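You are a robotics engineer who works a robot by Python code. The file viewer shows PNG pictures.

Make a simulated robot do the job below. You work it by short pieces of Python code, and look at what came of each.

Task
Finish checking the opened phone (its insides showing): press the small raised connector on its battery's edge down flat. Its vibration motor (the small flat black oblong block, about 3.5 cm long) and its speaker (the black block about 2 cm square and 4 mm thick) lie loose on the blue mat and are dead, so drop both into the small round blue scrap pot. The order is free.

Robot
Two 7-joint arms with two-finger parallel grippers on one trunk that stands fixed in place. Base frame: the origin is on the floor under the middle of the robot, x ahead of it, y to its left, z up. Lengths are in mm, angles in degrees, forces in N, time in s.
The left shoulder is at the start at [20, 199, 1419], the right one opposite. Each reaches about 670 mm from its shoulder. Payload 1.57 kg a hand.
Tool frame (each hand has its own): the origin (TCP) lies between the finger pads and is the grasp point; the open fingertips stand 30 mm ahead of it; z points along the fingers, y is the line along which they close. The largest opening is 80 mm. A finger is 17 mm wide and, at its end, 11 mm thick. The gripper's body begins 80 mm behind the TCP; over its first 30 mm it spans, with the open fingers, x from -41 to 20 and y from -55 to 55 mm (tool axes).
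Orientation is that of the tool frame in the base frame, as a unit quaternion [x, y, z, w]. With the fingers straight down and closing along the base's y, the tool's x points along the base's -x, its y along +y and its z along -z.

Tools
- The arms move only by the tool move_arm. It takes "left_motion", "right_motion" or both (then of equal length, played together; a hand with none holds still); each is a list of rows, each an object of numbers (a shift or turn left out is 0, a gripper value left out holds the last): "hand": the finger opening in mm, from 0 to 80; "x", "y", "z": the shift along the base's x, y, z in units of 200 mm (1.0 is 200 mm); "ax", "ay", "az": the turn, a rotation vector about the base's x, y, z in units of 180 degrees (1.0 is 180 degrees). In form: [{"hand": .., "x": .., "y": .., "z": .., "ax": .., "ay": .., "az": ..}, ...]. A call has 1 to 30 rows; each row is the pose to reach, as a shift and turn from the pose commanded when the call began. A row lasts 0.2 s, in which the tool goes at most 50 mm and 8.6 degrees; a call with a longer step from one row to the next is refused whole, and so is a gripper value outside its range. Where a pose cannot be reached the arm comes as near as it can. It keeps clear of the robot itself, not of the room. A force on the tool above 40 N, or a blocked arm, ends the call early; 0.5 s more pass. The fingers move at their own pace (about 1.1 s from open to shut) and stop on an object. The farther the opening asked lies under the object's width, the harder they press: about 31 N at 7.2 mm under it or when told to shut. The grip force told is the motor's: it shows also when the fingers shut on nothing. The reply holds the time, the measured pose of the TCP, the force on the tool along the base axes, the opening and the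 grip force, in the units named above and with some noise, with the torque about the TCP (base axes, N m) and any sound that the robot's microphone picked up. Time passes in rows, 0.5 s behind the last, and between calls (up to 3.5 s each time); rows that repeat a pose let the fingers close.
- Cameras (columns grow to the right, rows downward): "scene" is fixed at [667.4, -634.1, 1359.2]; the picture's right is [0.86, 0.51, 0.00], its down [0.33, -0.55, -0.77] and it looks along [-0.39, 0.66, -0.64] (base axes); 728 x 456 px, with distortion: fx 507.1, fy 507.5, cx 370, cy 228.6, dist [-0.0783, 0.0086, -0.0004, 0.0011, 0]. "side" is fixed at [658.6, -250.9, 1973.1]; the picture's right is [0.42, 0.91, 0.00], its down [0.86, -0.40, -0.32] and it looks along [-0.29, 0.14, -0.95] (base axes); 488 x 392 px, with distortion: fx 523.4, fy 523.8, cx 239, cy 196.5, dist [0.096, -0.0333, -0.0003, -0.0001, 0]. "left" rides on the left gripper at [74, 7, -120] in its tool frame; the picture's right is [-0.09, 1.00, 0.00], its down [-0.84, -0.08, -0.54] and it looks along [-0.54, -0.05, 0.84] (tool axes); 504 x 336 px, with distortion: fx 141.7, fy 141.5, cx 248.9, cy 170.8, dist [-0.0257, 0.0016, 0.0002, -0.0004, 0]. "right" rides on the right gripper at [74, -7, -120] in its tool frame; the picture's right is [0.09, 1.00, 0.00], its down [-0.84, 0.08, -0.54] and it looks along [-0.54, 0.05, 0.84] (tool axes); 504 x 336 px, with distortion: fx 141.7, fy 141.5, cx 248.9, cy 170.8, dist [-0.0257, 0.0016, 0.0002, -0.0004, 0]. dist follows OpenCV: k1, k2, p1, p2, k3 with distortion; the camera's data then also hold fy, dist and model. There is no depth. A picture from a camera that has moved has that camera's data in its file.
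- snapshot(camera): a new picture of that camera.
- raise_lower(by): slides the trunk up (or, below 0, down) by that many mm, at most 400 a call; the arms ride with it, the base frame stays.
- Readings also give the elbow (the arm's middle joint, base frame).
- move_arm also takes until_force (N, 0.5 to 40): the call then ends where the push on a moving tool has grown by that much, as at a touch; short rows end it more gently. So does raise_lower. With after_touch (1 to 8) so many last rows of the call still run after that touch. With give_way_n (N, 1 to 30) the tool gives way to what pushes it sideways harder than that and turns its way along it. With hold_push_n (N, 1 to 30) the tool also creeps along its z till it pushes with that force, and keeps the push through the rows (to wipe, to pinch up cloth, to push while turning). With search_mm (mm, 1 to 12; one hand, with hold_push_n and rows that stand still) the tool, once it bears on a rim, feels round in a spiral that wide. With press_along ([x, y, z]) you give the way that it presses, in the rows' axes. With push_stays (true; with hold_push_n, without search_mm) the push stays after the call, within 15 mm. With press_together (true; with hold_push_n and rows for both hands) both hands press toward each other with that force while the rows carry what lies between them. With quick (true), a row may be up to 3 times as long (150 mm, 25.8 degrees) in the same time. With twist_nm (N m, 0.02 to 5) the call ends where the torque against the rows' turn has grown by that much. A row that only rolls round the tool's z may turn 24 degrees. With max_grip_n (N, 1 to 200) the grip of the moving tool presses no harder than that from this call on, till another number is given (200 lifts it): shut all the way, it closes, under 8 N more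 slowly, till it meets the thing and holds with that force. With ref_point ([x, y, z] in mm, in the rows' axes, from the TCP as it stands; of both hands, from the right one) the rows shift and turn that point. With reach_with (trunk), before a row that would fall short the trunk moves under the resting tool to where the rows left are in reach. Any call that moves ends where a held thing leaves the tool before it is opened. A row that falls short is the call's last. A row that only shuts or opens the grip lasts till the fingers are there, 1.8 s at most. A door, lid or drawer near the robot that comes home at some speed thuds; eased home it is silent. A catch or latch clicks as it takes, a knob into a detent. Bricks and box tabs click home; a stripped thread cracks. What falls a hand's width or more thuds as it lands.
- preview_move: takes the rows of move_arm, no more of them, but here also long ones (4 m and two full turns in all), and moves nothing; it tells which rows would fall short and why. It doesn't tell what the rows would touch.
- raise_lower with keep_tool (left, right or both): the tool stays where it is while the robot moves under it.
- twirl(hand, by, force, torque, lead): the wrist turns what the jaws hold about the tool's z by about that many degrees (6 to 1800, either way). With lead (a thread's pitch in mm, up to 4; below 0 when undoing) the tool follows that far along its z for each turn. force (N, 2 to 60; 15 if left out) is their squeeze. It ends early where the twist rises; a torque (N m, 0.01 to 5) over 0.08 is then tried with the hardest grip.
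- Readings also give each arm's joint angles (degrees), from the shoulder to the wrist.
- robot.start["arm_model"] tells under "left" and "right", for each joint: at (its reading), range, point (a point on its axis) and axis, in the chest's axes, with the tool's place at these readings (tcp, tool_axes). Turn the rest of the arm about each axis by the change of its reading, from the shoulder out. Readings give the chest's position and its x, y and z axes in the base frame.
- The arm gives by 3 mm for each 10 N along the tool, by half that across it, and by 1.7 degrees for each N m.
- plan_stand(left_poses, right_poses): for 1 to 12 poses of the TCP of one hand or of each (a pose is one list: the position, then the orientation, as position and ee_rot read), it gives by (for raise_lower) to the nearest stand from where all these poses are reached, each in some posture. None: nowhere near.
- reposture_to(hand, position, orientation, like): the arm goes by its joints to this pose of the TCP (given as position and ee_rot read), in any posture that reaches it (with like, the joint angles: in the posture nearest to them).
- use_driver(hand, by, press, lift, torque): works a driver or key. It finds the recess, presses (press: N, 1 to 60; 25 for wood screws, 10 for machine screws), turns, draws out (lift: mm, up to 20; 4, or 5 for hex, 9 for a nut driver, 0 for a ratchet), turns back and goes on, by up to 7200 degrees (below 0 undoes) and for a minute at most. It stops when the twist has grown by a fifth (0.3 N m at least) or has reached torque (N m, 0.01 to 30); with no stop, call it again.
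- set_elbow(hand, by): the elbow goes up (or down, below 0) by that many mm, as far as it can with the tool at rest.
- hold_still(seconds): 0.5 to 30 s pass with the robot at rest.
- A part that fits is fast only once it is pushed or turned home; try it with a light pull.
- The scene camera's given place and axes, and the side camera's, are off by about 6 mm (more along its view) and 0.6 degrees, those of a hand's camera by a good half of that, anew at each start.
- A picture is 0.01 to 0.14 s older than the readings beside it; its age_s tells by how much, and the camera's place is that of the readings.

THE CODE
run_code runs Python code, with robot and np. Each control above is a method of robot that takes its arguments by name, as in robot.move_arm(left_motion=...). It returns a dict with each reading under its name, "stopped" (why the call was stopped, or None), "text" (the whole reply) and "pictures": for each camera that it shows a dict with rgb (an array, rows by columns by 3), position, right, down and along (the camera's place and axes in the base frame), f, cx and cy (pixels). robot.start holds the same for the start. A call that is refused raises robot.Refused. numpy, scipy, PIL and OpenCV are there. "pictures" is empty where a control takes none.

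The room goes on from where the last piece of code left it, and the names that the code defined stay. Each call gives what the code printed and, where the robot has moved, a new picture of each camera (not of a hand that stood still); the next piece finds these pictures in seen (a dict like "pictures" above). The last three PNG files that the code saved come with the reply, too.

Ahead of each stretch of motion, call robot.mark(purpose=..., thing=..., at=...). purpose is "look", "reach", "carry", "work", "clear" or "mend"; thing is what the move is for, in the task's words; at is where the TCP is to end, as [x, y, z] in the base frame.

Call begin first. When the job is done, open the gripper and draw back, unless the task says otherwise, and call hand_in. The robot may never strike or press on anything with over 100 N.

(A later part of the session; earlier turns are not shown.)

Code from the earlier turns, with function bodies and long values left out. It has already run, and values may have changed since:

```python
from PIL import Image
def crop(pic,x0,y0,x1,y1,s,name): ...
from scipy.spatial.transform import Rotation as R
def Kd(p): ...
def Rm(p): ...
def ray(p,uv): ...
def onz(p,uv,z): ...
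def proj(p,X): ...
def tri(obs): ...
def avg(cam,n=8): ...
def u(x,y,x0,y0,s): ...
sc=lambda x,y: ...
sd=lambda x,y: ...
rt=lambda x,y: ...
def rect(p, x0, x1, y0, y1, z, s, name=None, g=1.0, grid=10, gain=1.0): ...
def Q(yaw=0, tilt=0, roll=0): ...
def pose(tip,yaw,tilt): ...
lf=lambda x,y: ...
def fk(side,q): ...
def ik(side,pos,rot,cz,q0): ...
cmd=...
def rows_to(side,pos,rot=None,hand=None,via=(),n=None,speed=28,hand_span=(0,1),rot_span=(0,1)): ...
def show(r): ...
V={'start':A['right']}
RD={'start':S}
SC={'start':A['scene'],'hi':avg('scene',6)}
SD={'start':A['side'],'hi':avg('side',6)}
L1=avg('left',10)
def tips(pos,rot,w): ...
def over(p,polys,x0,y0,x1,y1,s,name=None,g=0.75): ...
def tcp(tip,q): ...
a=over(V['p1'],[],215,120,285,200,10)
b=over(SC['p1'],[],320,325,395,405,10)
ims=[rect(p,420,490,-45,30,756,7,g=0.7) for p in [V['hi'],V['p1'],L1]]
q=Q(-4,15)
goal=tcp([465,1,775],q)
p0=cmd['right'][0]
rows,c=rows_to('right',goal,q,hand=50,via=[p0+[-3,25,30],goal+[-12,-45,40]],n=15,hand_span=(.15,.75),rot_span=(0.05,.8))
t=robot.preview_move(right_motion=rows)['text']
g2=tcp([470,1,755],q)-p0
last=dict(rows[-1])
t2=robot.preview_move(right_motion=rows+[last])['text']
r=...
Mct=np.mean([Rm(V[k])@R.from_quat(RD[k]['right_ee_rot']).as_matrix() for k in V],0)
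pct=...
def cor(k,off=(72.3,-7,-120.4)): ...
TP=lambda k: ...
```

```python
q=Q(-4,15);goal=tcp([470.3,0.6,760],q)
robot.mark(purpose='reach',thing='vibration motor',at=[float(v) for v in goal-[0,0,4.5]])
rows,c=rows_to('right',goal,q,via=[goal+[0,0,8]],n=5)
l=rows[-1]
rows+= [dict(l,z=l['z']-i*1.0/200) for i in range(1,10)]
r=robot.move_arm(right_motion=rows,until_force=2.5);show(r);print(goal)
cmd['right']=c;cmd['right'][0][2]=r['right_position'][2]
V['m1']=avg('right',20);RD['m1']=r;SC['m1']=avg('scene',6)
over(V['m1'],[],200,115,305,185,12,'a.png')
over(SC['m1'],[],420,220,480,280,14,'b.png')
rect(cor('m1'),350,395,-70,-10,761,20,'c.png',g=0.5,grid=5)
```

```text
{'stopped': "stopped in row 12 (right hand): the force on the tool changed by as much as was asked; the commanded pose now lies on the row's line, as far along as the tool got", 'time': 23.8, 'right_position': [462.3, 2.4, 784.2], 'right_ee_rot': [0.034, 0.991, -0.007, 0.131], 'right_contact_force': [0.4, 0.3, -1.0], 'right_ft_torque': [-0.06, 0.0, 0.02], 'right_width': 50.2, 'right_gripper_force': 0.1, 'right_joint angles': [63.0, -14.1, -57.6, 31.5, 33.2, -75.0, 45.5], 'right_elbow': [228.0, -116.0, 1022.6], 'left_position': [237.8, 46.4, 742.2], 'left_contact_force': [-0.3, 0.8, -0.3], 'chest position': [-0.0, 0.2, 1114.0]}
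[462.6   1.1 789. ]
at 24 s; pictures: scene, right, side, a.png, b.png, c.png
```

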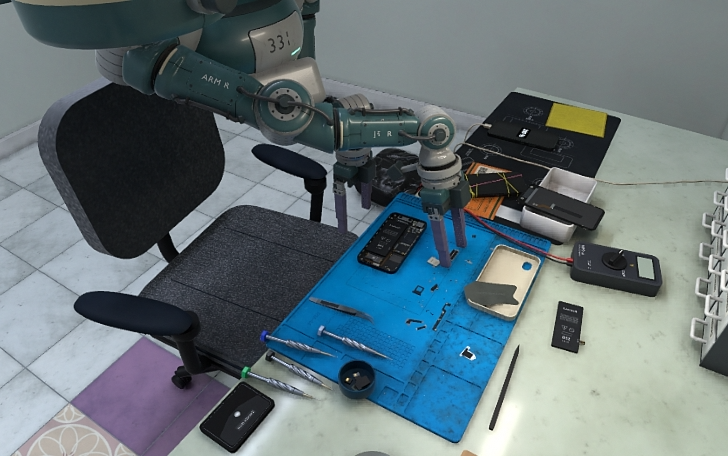

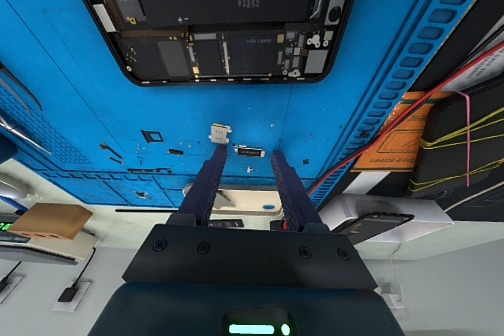

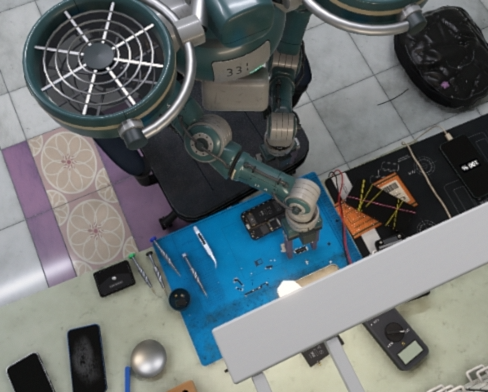

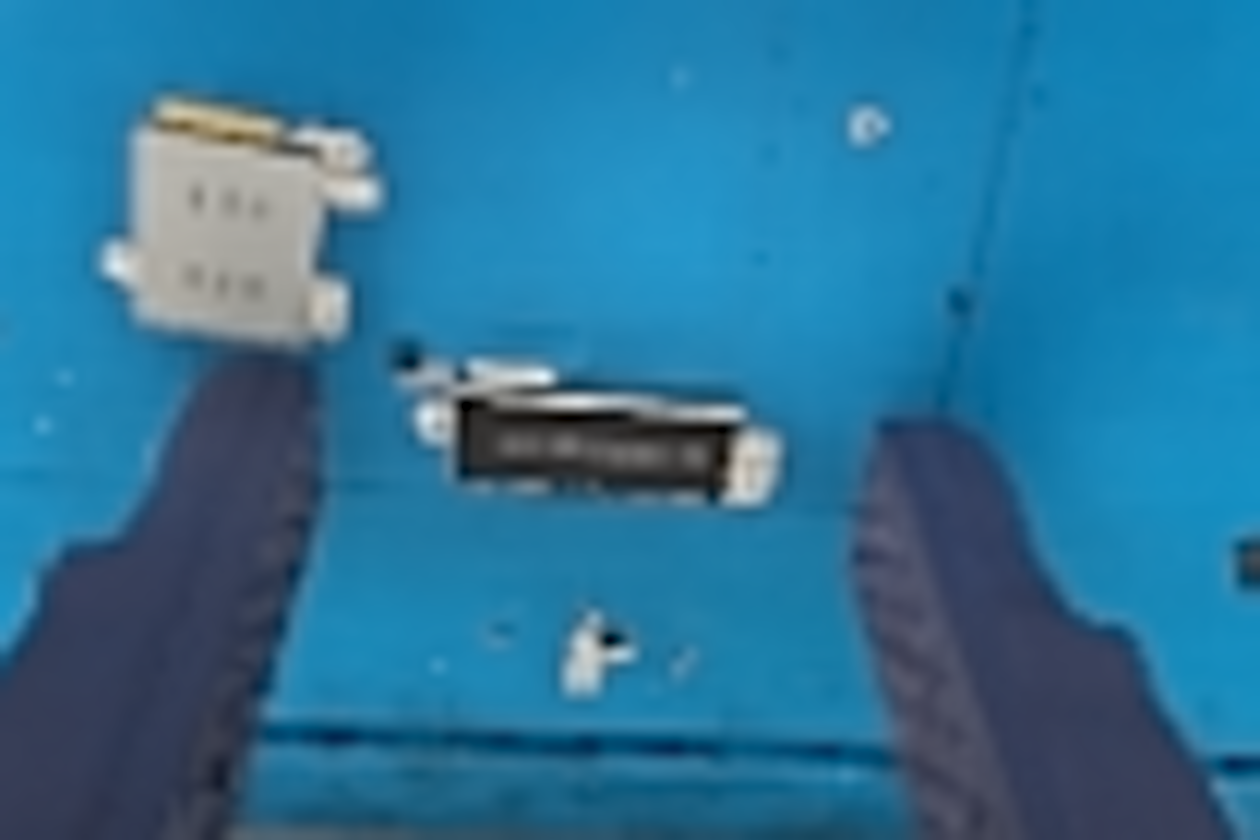

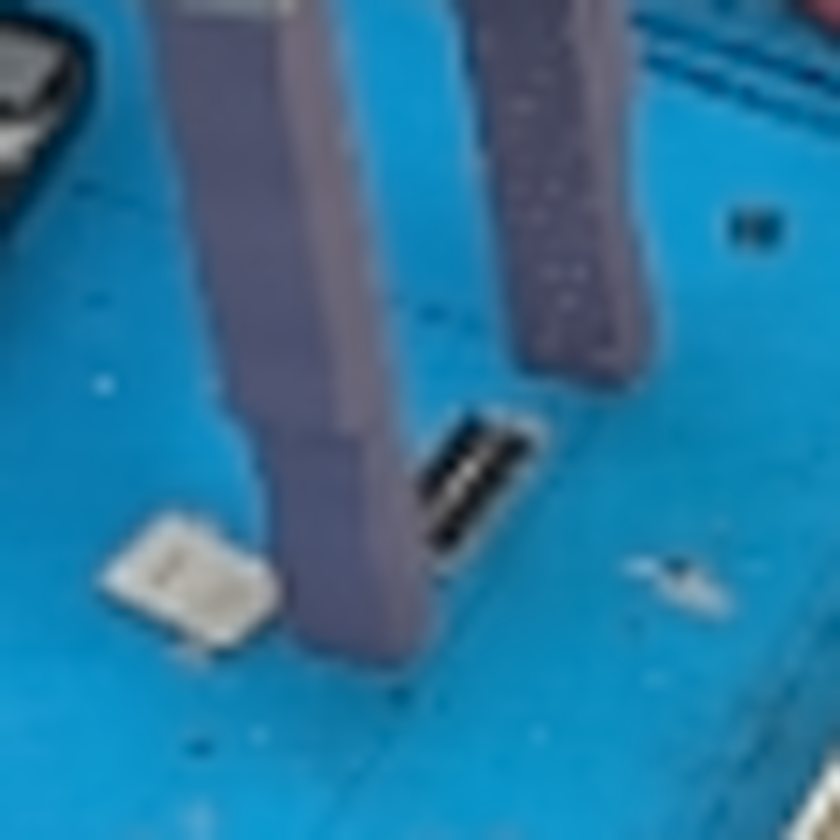

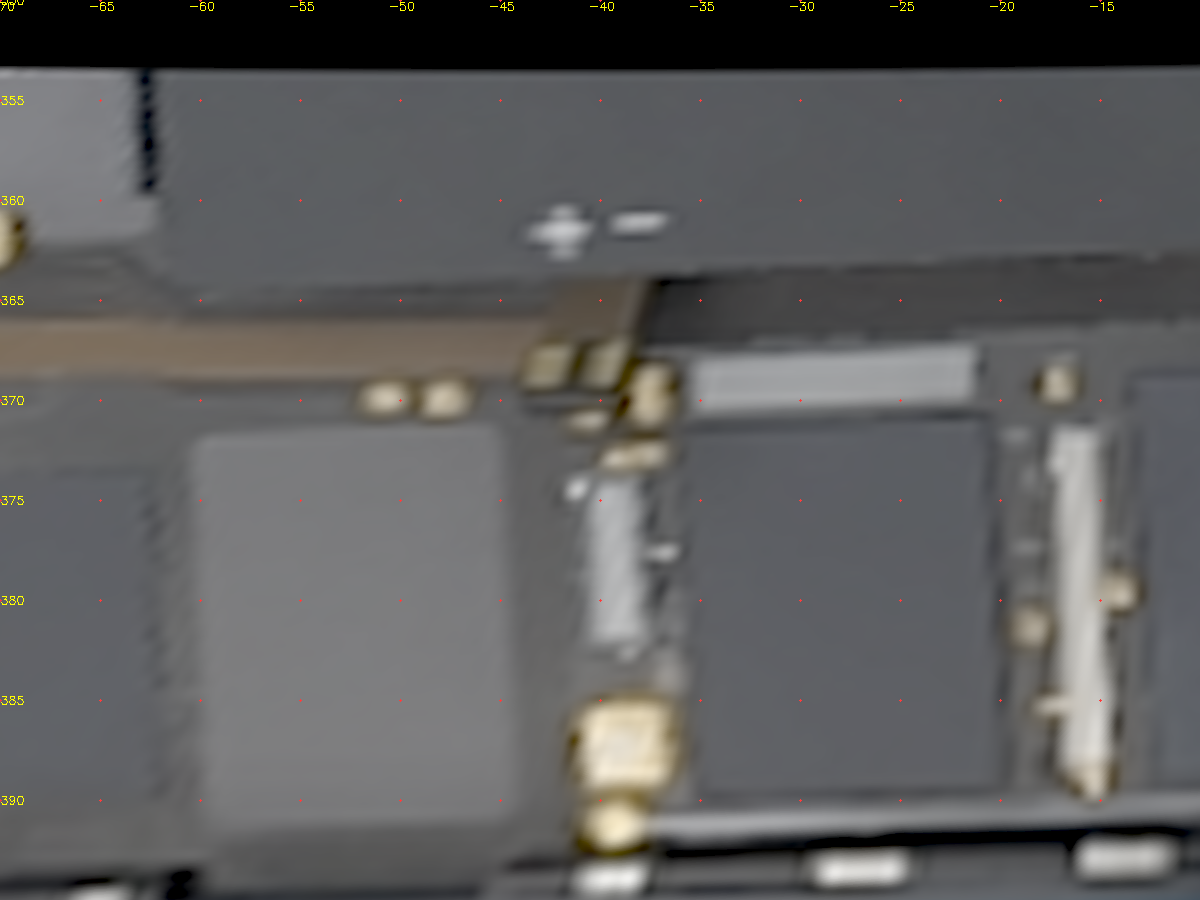

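```python
robot.mark(purpose='reach',thing='vibration motor',at=[float(v) for v in cmd['right'][0]])
r=robot.move_arm(right_motion=[dict(hand=0)],max_grip_n=12);show(r);cmd['right'][2]=0
V['m2']=avg('right',20);RD['m2']=r;SC['m2']=avg('scene',6)
over(V['m2'],[],200,115,305,185,12,'a.png')
over(SC['m2'],[],420,220,480,280,14,'b.png')
ims=[rect(cor(c),415,490,-340,-265,778,6,g=0.6) for c in ['h2','g1','p1']]
Image.fromarray(np.hstack(ims)).save('c.png')
```

```text
{'stopped': None, 'time': 25.1, 'right_position': [462.4, 2.4, 784.2], 'right_ee_rot': [0.034, 0.991, -0.007, 0.131], 'right_contact_force': [-0.2, -0.5, 0.1], 'right_ft_torque': [0.0, 0.02, -0.01], 'right_width': 32.4, 'right_gripper_force': 11.2, 'right_joint angles': [63.0, -14.2, -57.6, 31.4, 33.2, -74.9, 45.5], 'right_elbow': [228.0, -116.0, 1022.6], 'left_position': [237.8, 46.4, 742.3], 'left_contact_force': [-0.6, 0.8, 0.0], 'chest position': [-0.0, 0.2, 1114.0]}
at 25 s; pictures: scene, right, side, a.png, b.png, c.png
```

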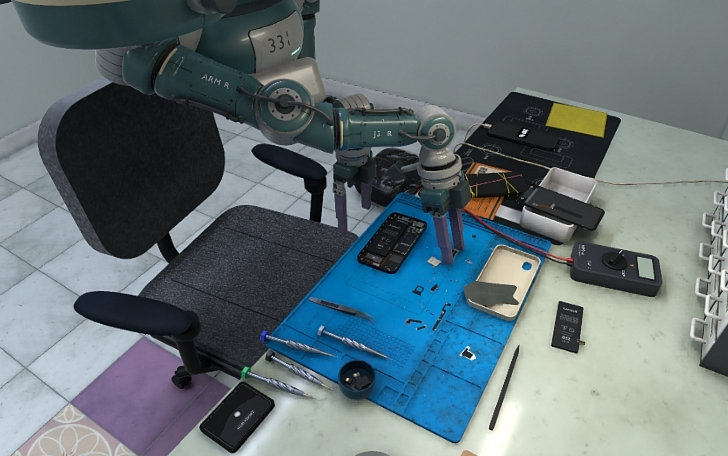

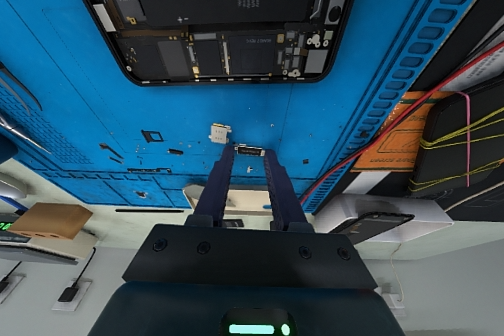

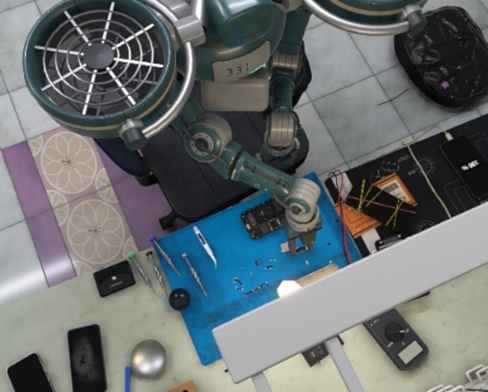

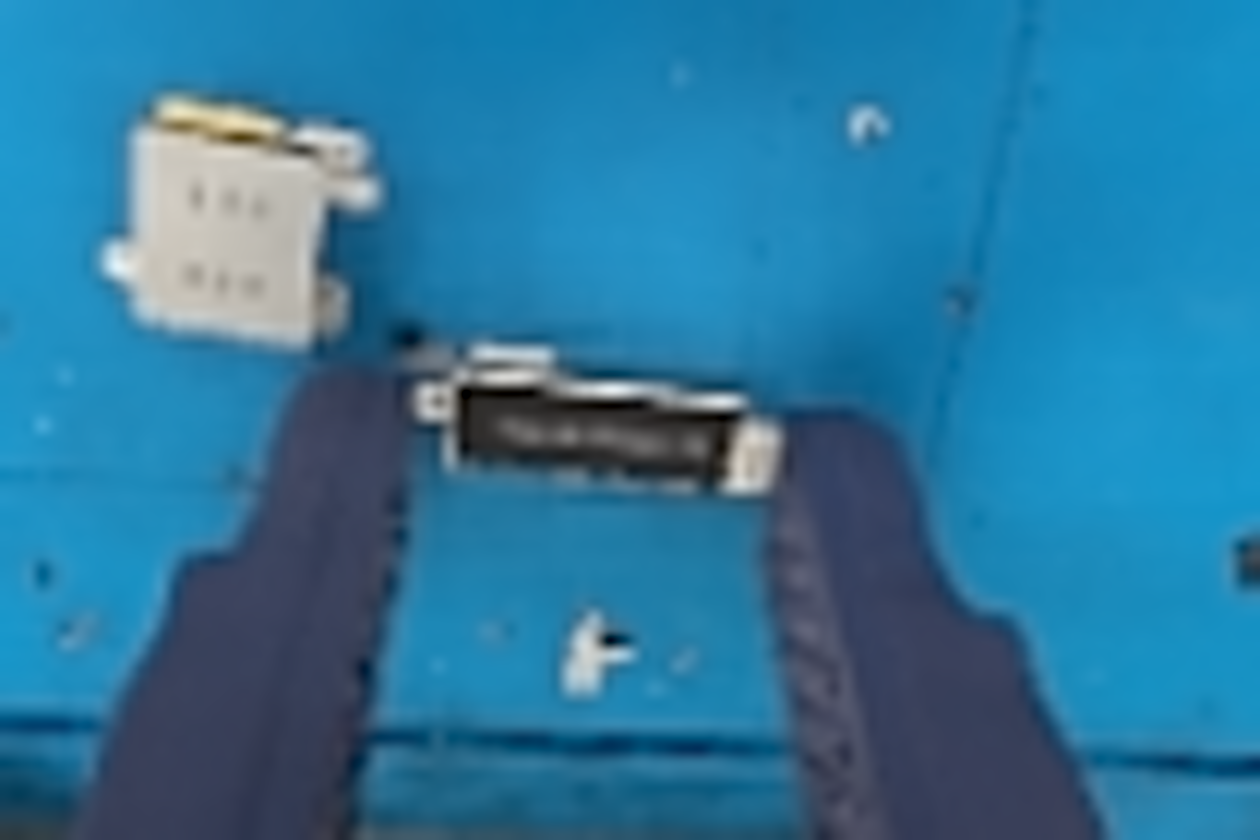

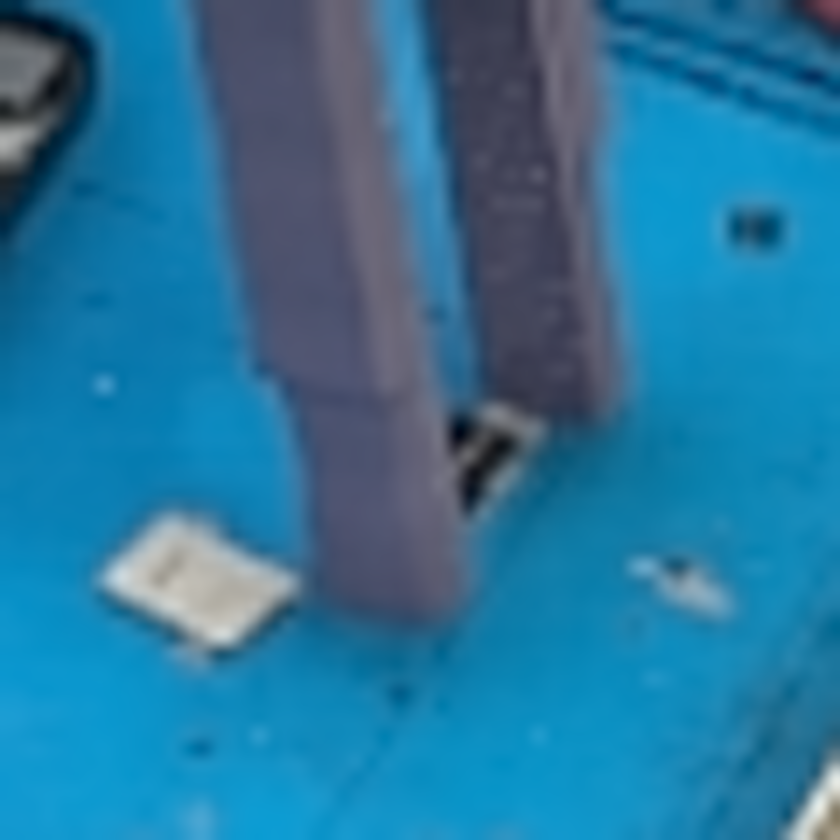

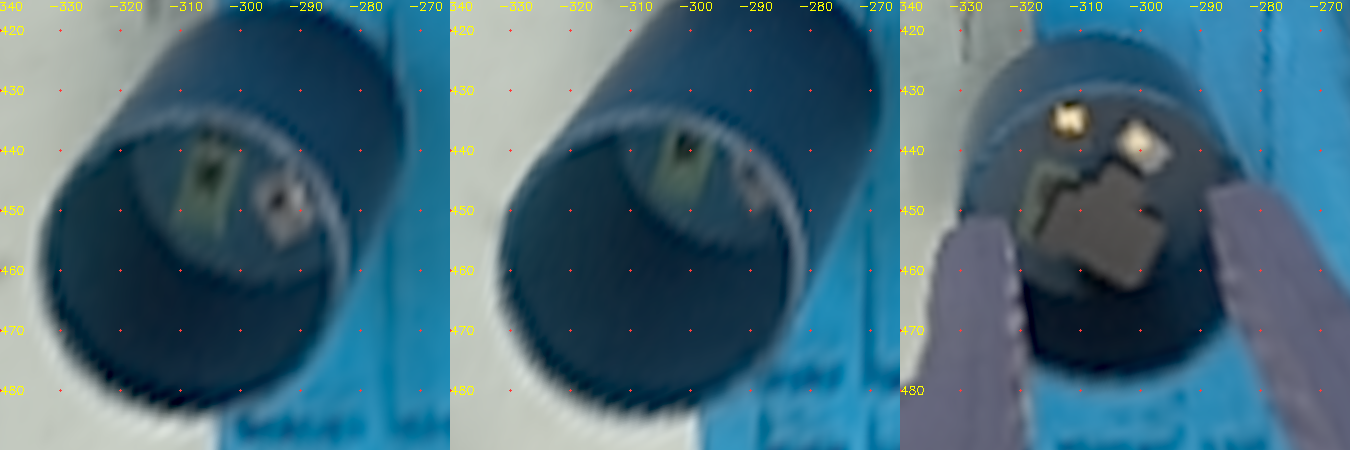

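```python
q=Q(-4,15);goal=tcp([459.5,-305.7,786.5],q);p0=cmd['right'][0]
rows,c=rows_to('right',goal,q,via=[p0+[0,0,75],[455,-170,825],goal+[0,20,25]],n=19)
t=robot.preview_move(right_motion=rows)['text'];print(t)
tp=np.array([[r_['x'],r_['y'],r_['z']] for r_ in rows])*200+p0+q.apply([0,0,30]);print(tp)
if 'every row' in t:
    robot.mark(purpose='carry',thing='vibration motor',at=[float(v) for v in goal])
    r=robot.move_arm(right_motion=rows);cmd['right']=c;show(r);print(goal)
    V['p2']=avg('right',10);RD['p2']=r;SC['p2']=avg('scene',20);SD['p2']=avg('side',20)
    over(V['p2'],[],205,120,300,190,12,'a.png')
    over(SC['p2'],[],320,325,395,405,12,'b.png')
    ims=[rect(cor('p2'),415,490,-345,-265,z,8,g=0.6) for z in [778,786]]
    Image.fromarray(np.hstack(ims)).save('c.png')
```

```text
every row is in reach
[[ 470.3    0.5  757.5]
 [ 470.3   -0.4  764.1]
 [ 470.1   -4.7  774.2]
 [ 469.6  -15.2  784.8]
 [ 468.9  -31.8  793.1]
 [ 468.1  -52.6  798.7]
 [ 467.1  -76.4  802.3]
 [ 466.1 -102.2  804.3]
 [ 465.  -129.2  805.2]
 [ 464.  -156.6  805.3]
 [ 463.  -183.6  804.8]
 [ 462.1 -209.5  803.8]
 [ 461.3 -233.6  802.5]
 [ 460.7 -255.1  800.8]
 [ 460.2 -273.5  798.5]
 [ 459.8 -288.2  795.6]
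 [ 459.6 -298.6  791.9]
 [ 459.5 -304.2  788.2]
 [ 459.5 -305.7  786.5]]
{'stopped': None, 'time': 29.3, 'right_position': [452.3, -305.4, 814.7], 'right_ee_rot': [0.035, 0.991, -0.007, 0.13], 'right_contact_force': [-0.5, -0.1, 0.2], 'right_ft_torque': [-0.01, -0.03, 0.01], 'right_width': 32.5, 'right_gripper_force': 11.3, 'right_joint angles': [50.0, 41.0, -41.9, 72.5, 50.8, -83.4, 20.7], 'right_elbow': [178.3, -341.1, 1002.5], 'left_position': [237.8, 46.3, 742.3], 'left_contact_force': [0.6, 0.6, 0.0], 'chest position': [-0.4, 0.3, 1113.8]}
[ 451.8 -305.2  815.5]
at 29 s; pictures: scene, right, side, a.png, b.png, c.png
```

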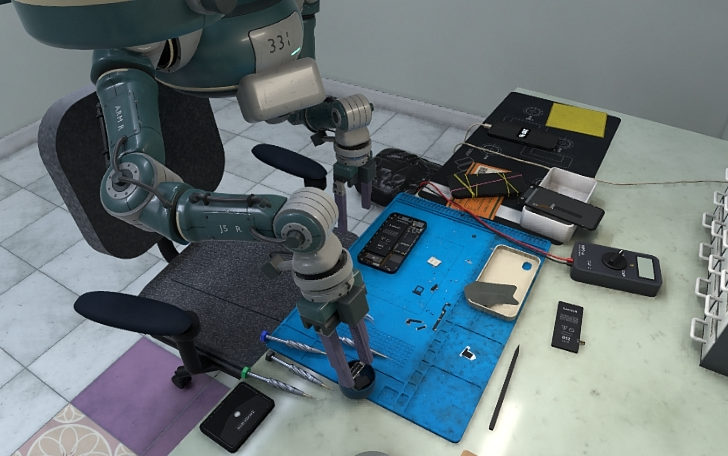

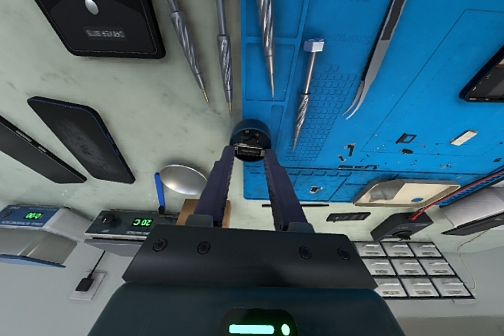

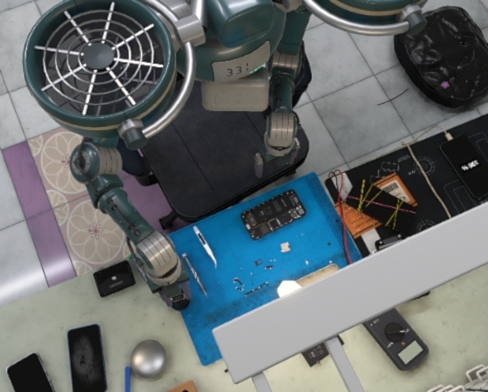

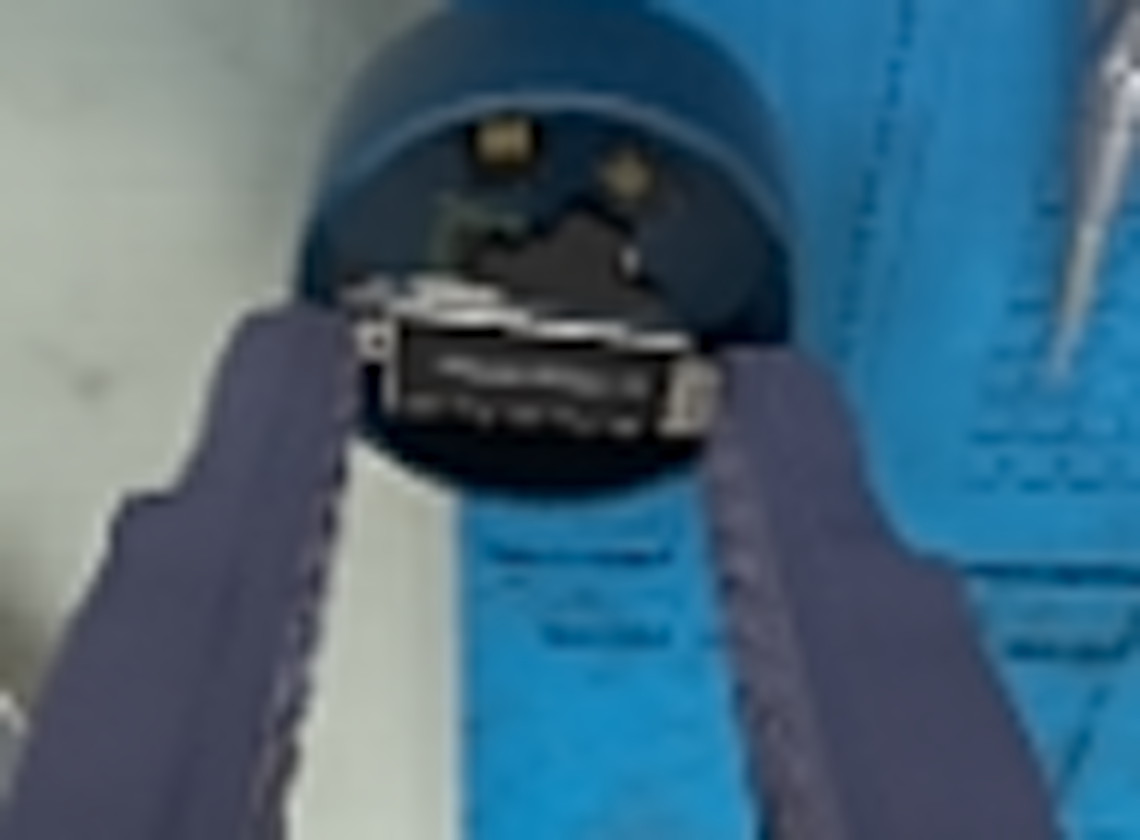

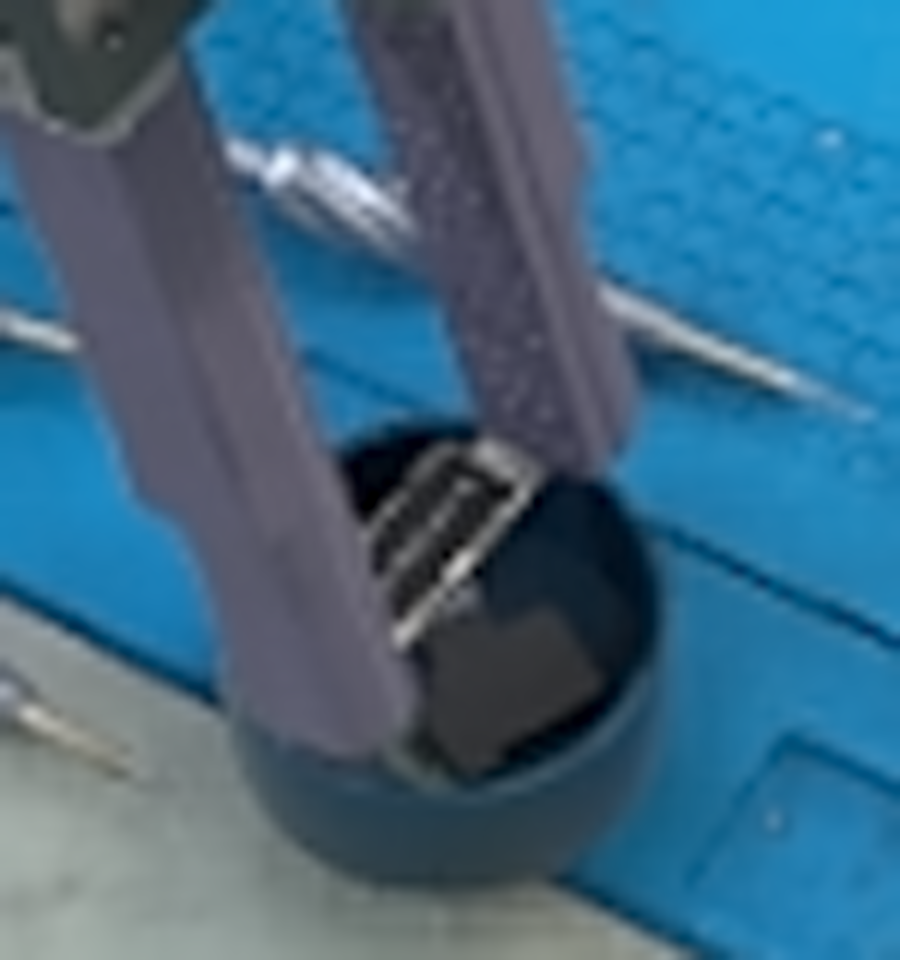

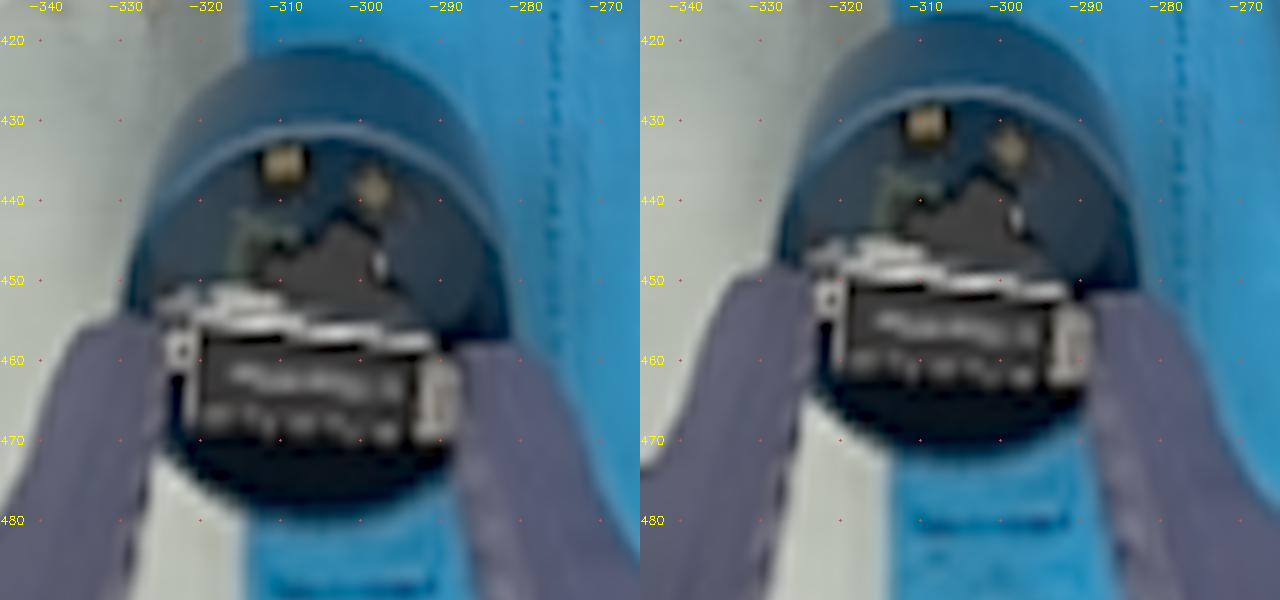

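```python
robot.mark(purpose='clear',thing='vibration motor',at=[float(v) for v in cmd['right'][0]])
r=robot.move_arm(right_motion=[dict(hand=43)]);cmd['right'][2]=43;show(r);print(r['text'].split('chest axes')[1])
V['p3']=avg('right',10);RD['p3']=r;SC['p3']=avg('scene',20);SD['p3']=avg('side',20)
a=over(V['p3'],[],215,115,285,195,10);b=over(SC['p3'],[],320,325,395,405,10)
Image.fromarray(np.hstack([a,b])).save('a.png')
ims=[rect(cor(k),350,390,-60,-20,761,11,g=0.5,grid=5) for k in ['h2','g0','g2','m0','m1','p1']]
Image.fromarray(np.vstack([np.hstack(ims[:3]),np.hstack(ims[3:])])).save('b.png')
over(V['m1'],[],165,10,215,55,20,'c.png',g=0.5)
```

```text
{'stopped': None, 'time': 30.1, 'right_position': [452.4, -305.3, 814.8], 'right_ee_rot': [0.035, 0.991, -0.007, 0.131], 'right_contact_force': [-0.2, -1.1, 0.1], 'right_ft_torque': [-0.02, 0.02, -0.04], 'right_width': 42.5, 'right_gripper_force': 0.1, 'right_joint angles': [50.0, 41.0, -41.9, 72.5, 50.8, -83.4, 20.7], 'right_elbow': [178.3, -341.1, 1002.5], 'left_position': [237.8, 46.4, 742.3], 'left_contact_force': [-0.2, -0.1, -0.4], 'chest position': [-0.4, 0.3, 1113.8]}
: [[1.0, 0.0, 0.0], [0.0, 1.0, 0.0], [0.0, 0.0, 1.0]]
at 30 s; pictures: scene, right, side, a.png, b.png, c.png
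```

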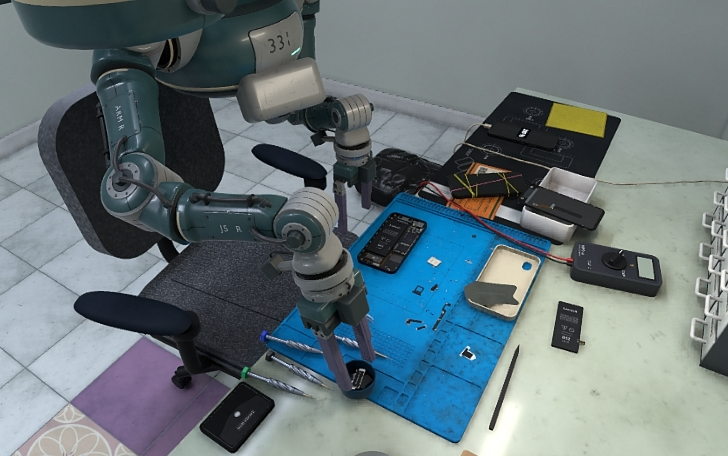

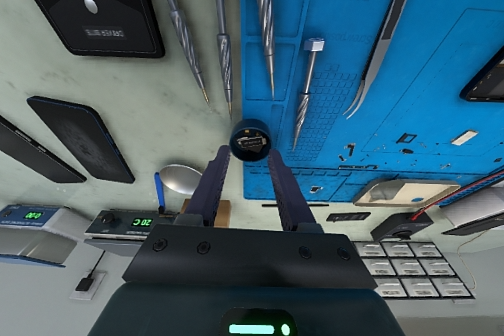

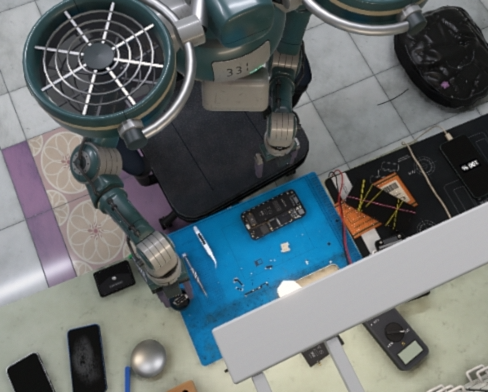

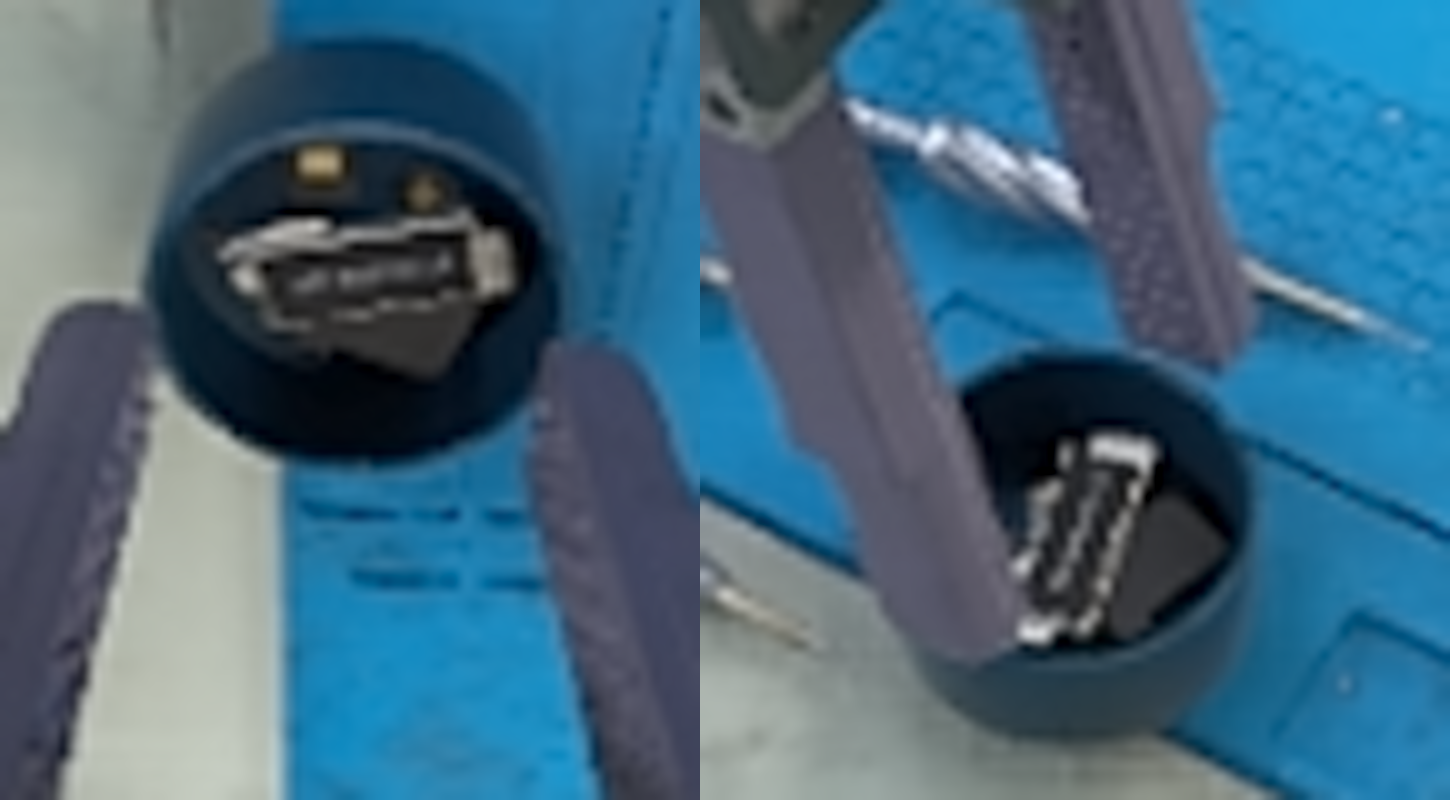

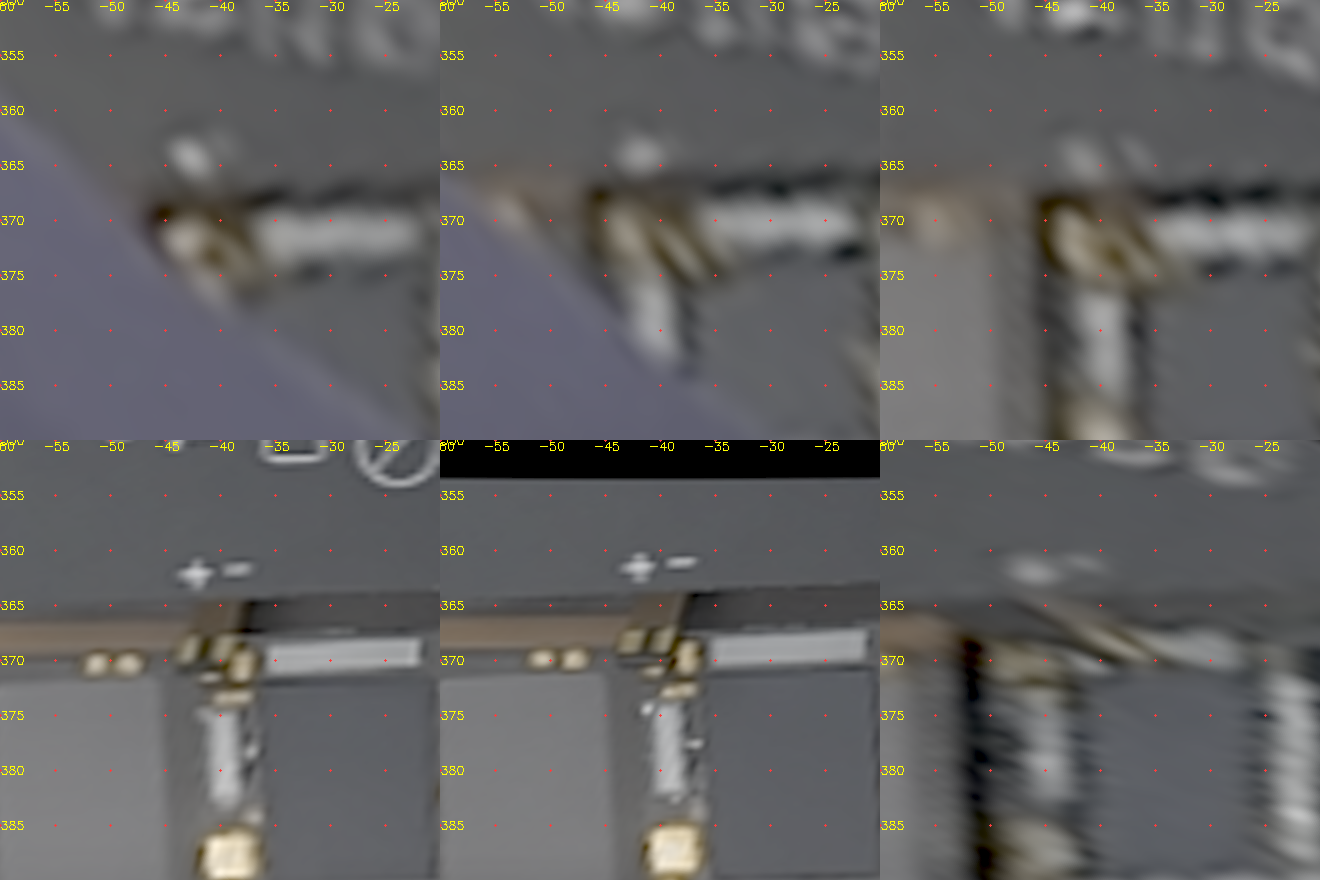

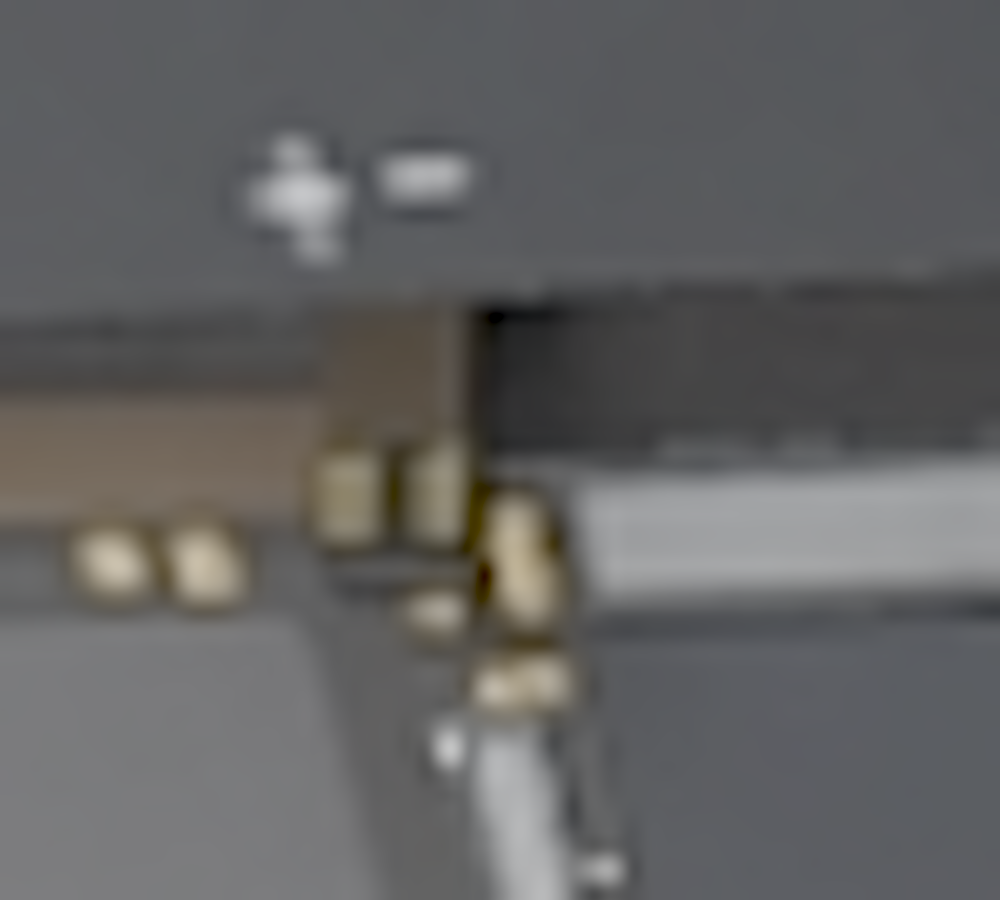

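```python
qc=Q(6,8)
EDGE=np.array([7.7,5.5,30.])   # near edge of the +y fingertip, tool frame
goal=np.array([369,-40,772.])-qc.apply(EDGE);p0=cmd['right'][0]
rows,c=rows_to('right',goal,qc,hand=0,via=[p0+[-8,22,25],goal+[12,-35,35]],n=15,hand_span=(.2,.7),rot_span=(0.1,.9))
t=robot.preview_move(right_motion=rows+[dict(rows[-1],z=rows[-1]['z']-18/200)])['text'];print(t,goal)
if 'every row' in t:
    robot.mark(purpose='reach',thing='raised battery connector',at=[float(v) for v in goal])
    r=robot.move_arm(right_motion=rows);cmd['right']=c;show(r)
    V['c0']=avg('right',25);RD['c0']=r;SC['c0']=avg('scene',20)
    print('edge',np.array(r['right_position'])+R.from_quat(r['right_ee_rot']).apply(EDGE))
    over(cor('c0'),TP('c0'),222,122,282,172,18,'a.png',g=.55)
    over(SC['c0'],[],365,210,430,275,14,'b.png',g=.6)
    ims=[rect(cor('c0'),335,395,-80,-15,z,11,g=0.55,grid=5) for z in [759,762]]
    Image.fromarray(np.hstack(ims)).save('c.png')
```

```text
every row is in reach [373.  -45.1 802.8]
{'stopped': None, 'time': 33.6, 'right_position': [373.0, -44.5, 803.3], 'right_ee_rot': [-0.051, 0.996, 0.003, 0.068], 'right_contact_force': [0.3, 0.3, -0.3], 'right_ft_torque': [0.01, 0.01, 0.01], 'right_width': 0.1, 'right_gripper_force': 10.2, 'right_joint angles': [49.2, 10.2, -56.5, 86.1, 40.0, -101.0, 49.7], 'right_elbow': [210.0, -217.2, 965.8], 'left_position': [237.8, 46.3, 742.3], 'left_contact_force': [-0.8, -0.1, -0.1], 'chest position': [-0.4, 0.3, 1113.8]}
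edge [368.9 -39.4 772.5]
at 34 s; pictures: scene, right, side, a.png, b.png, c.png
```

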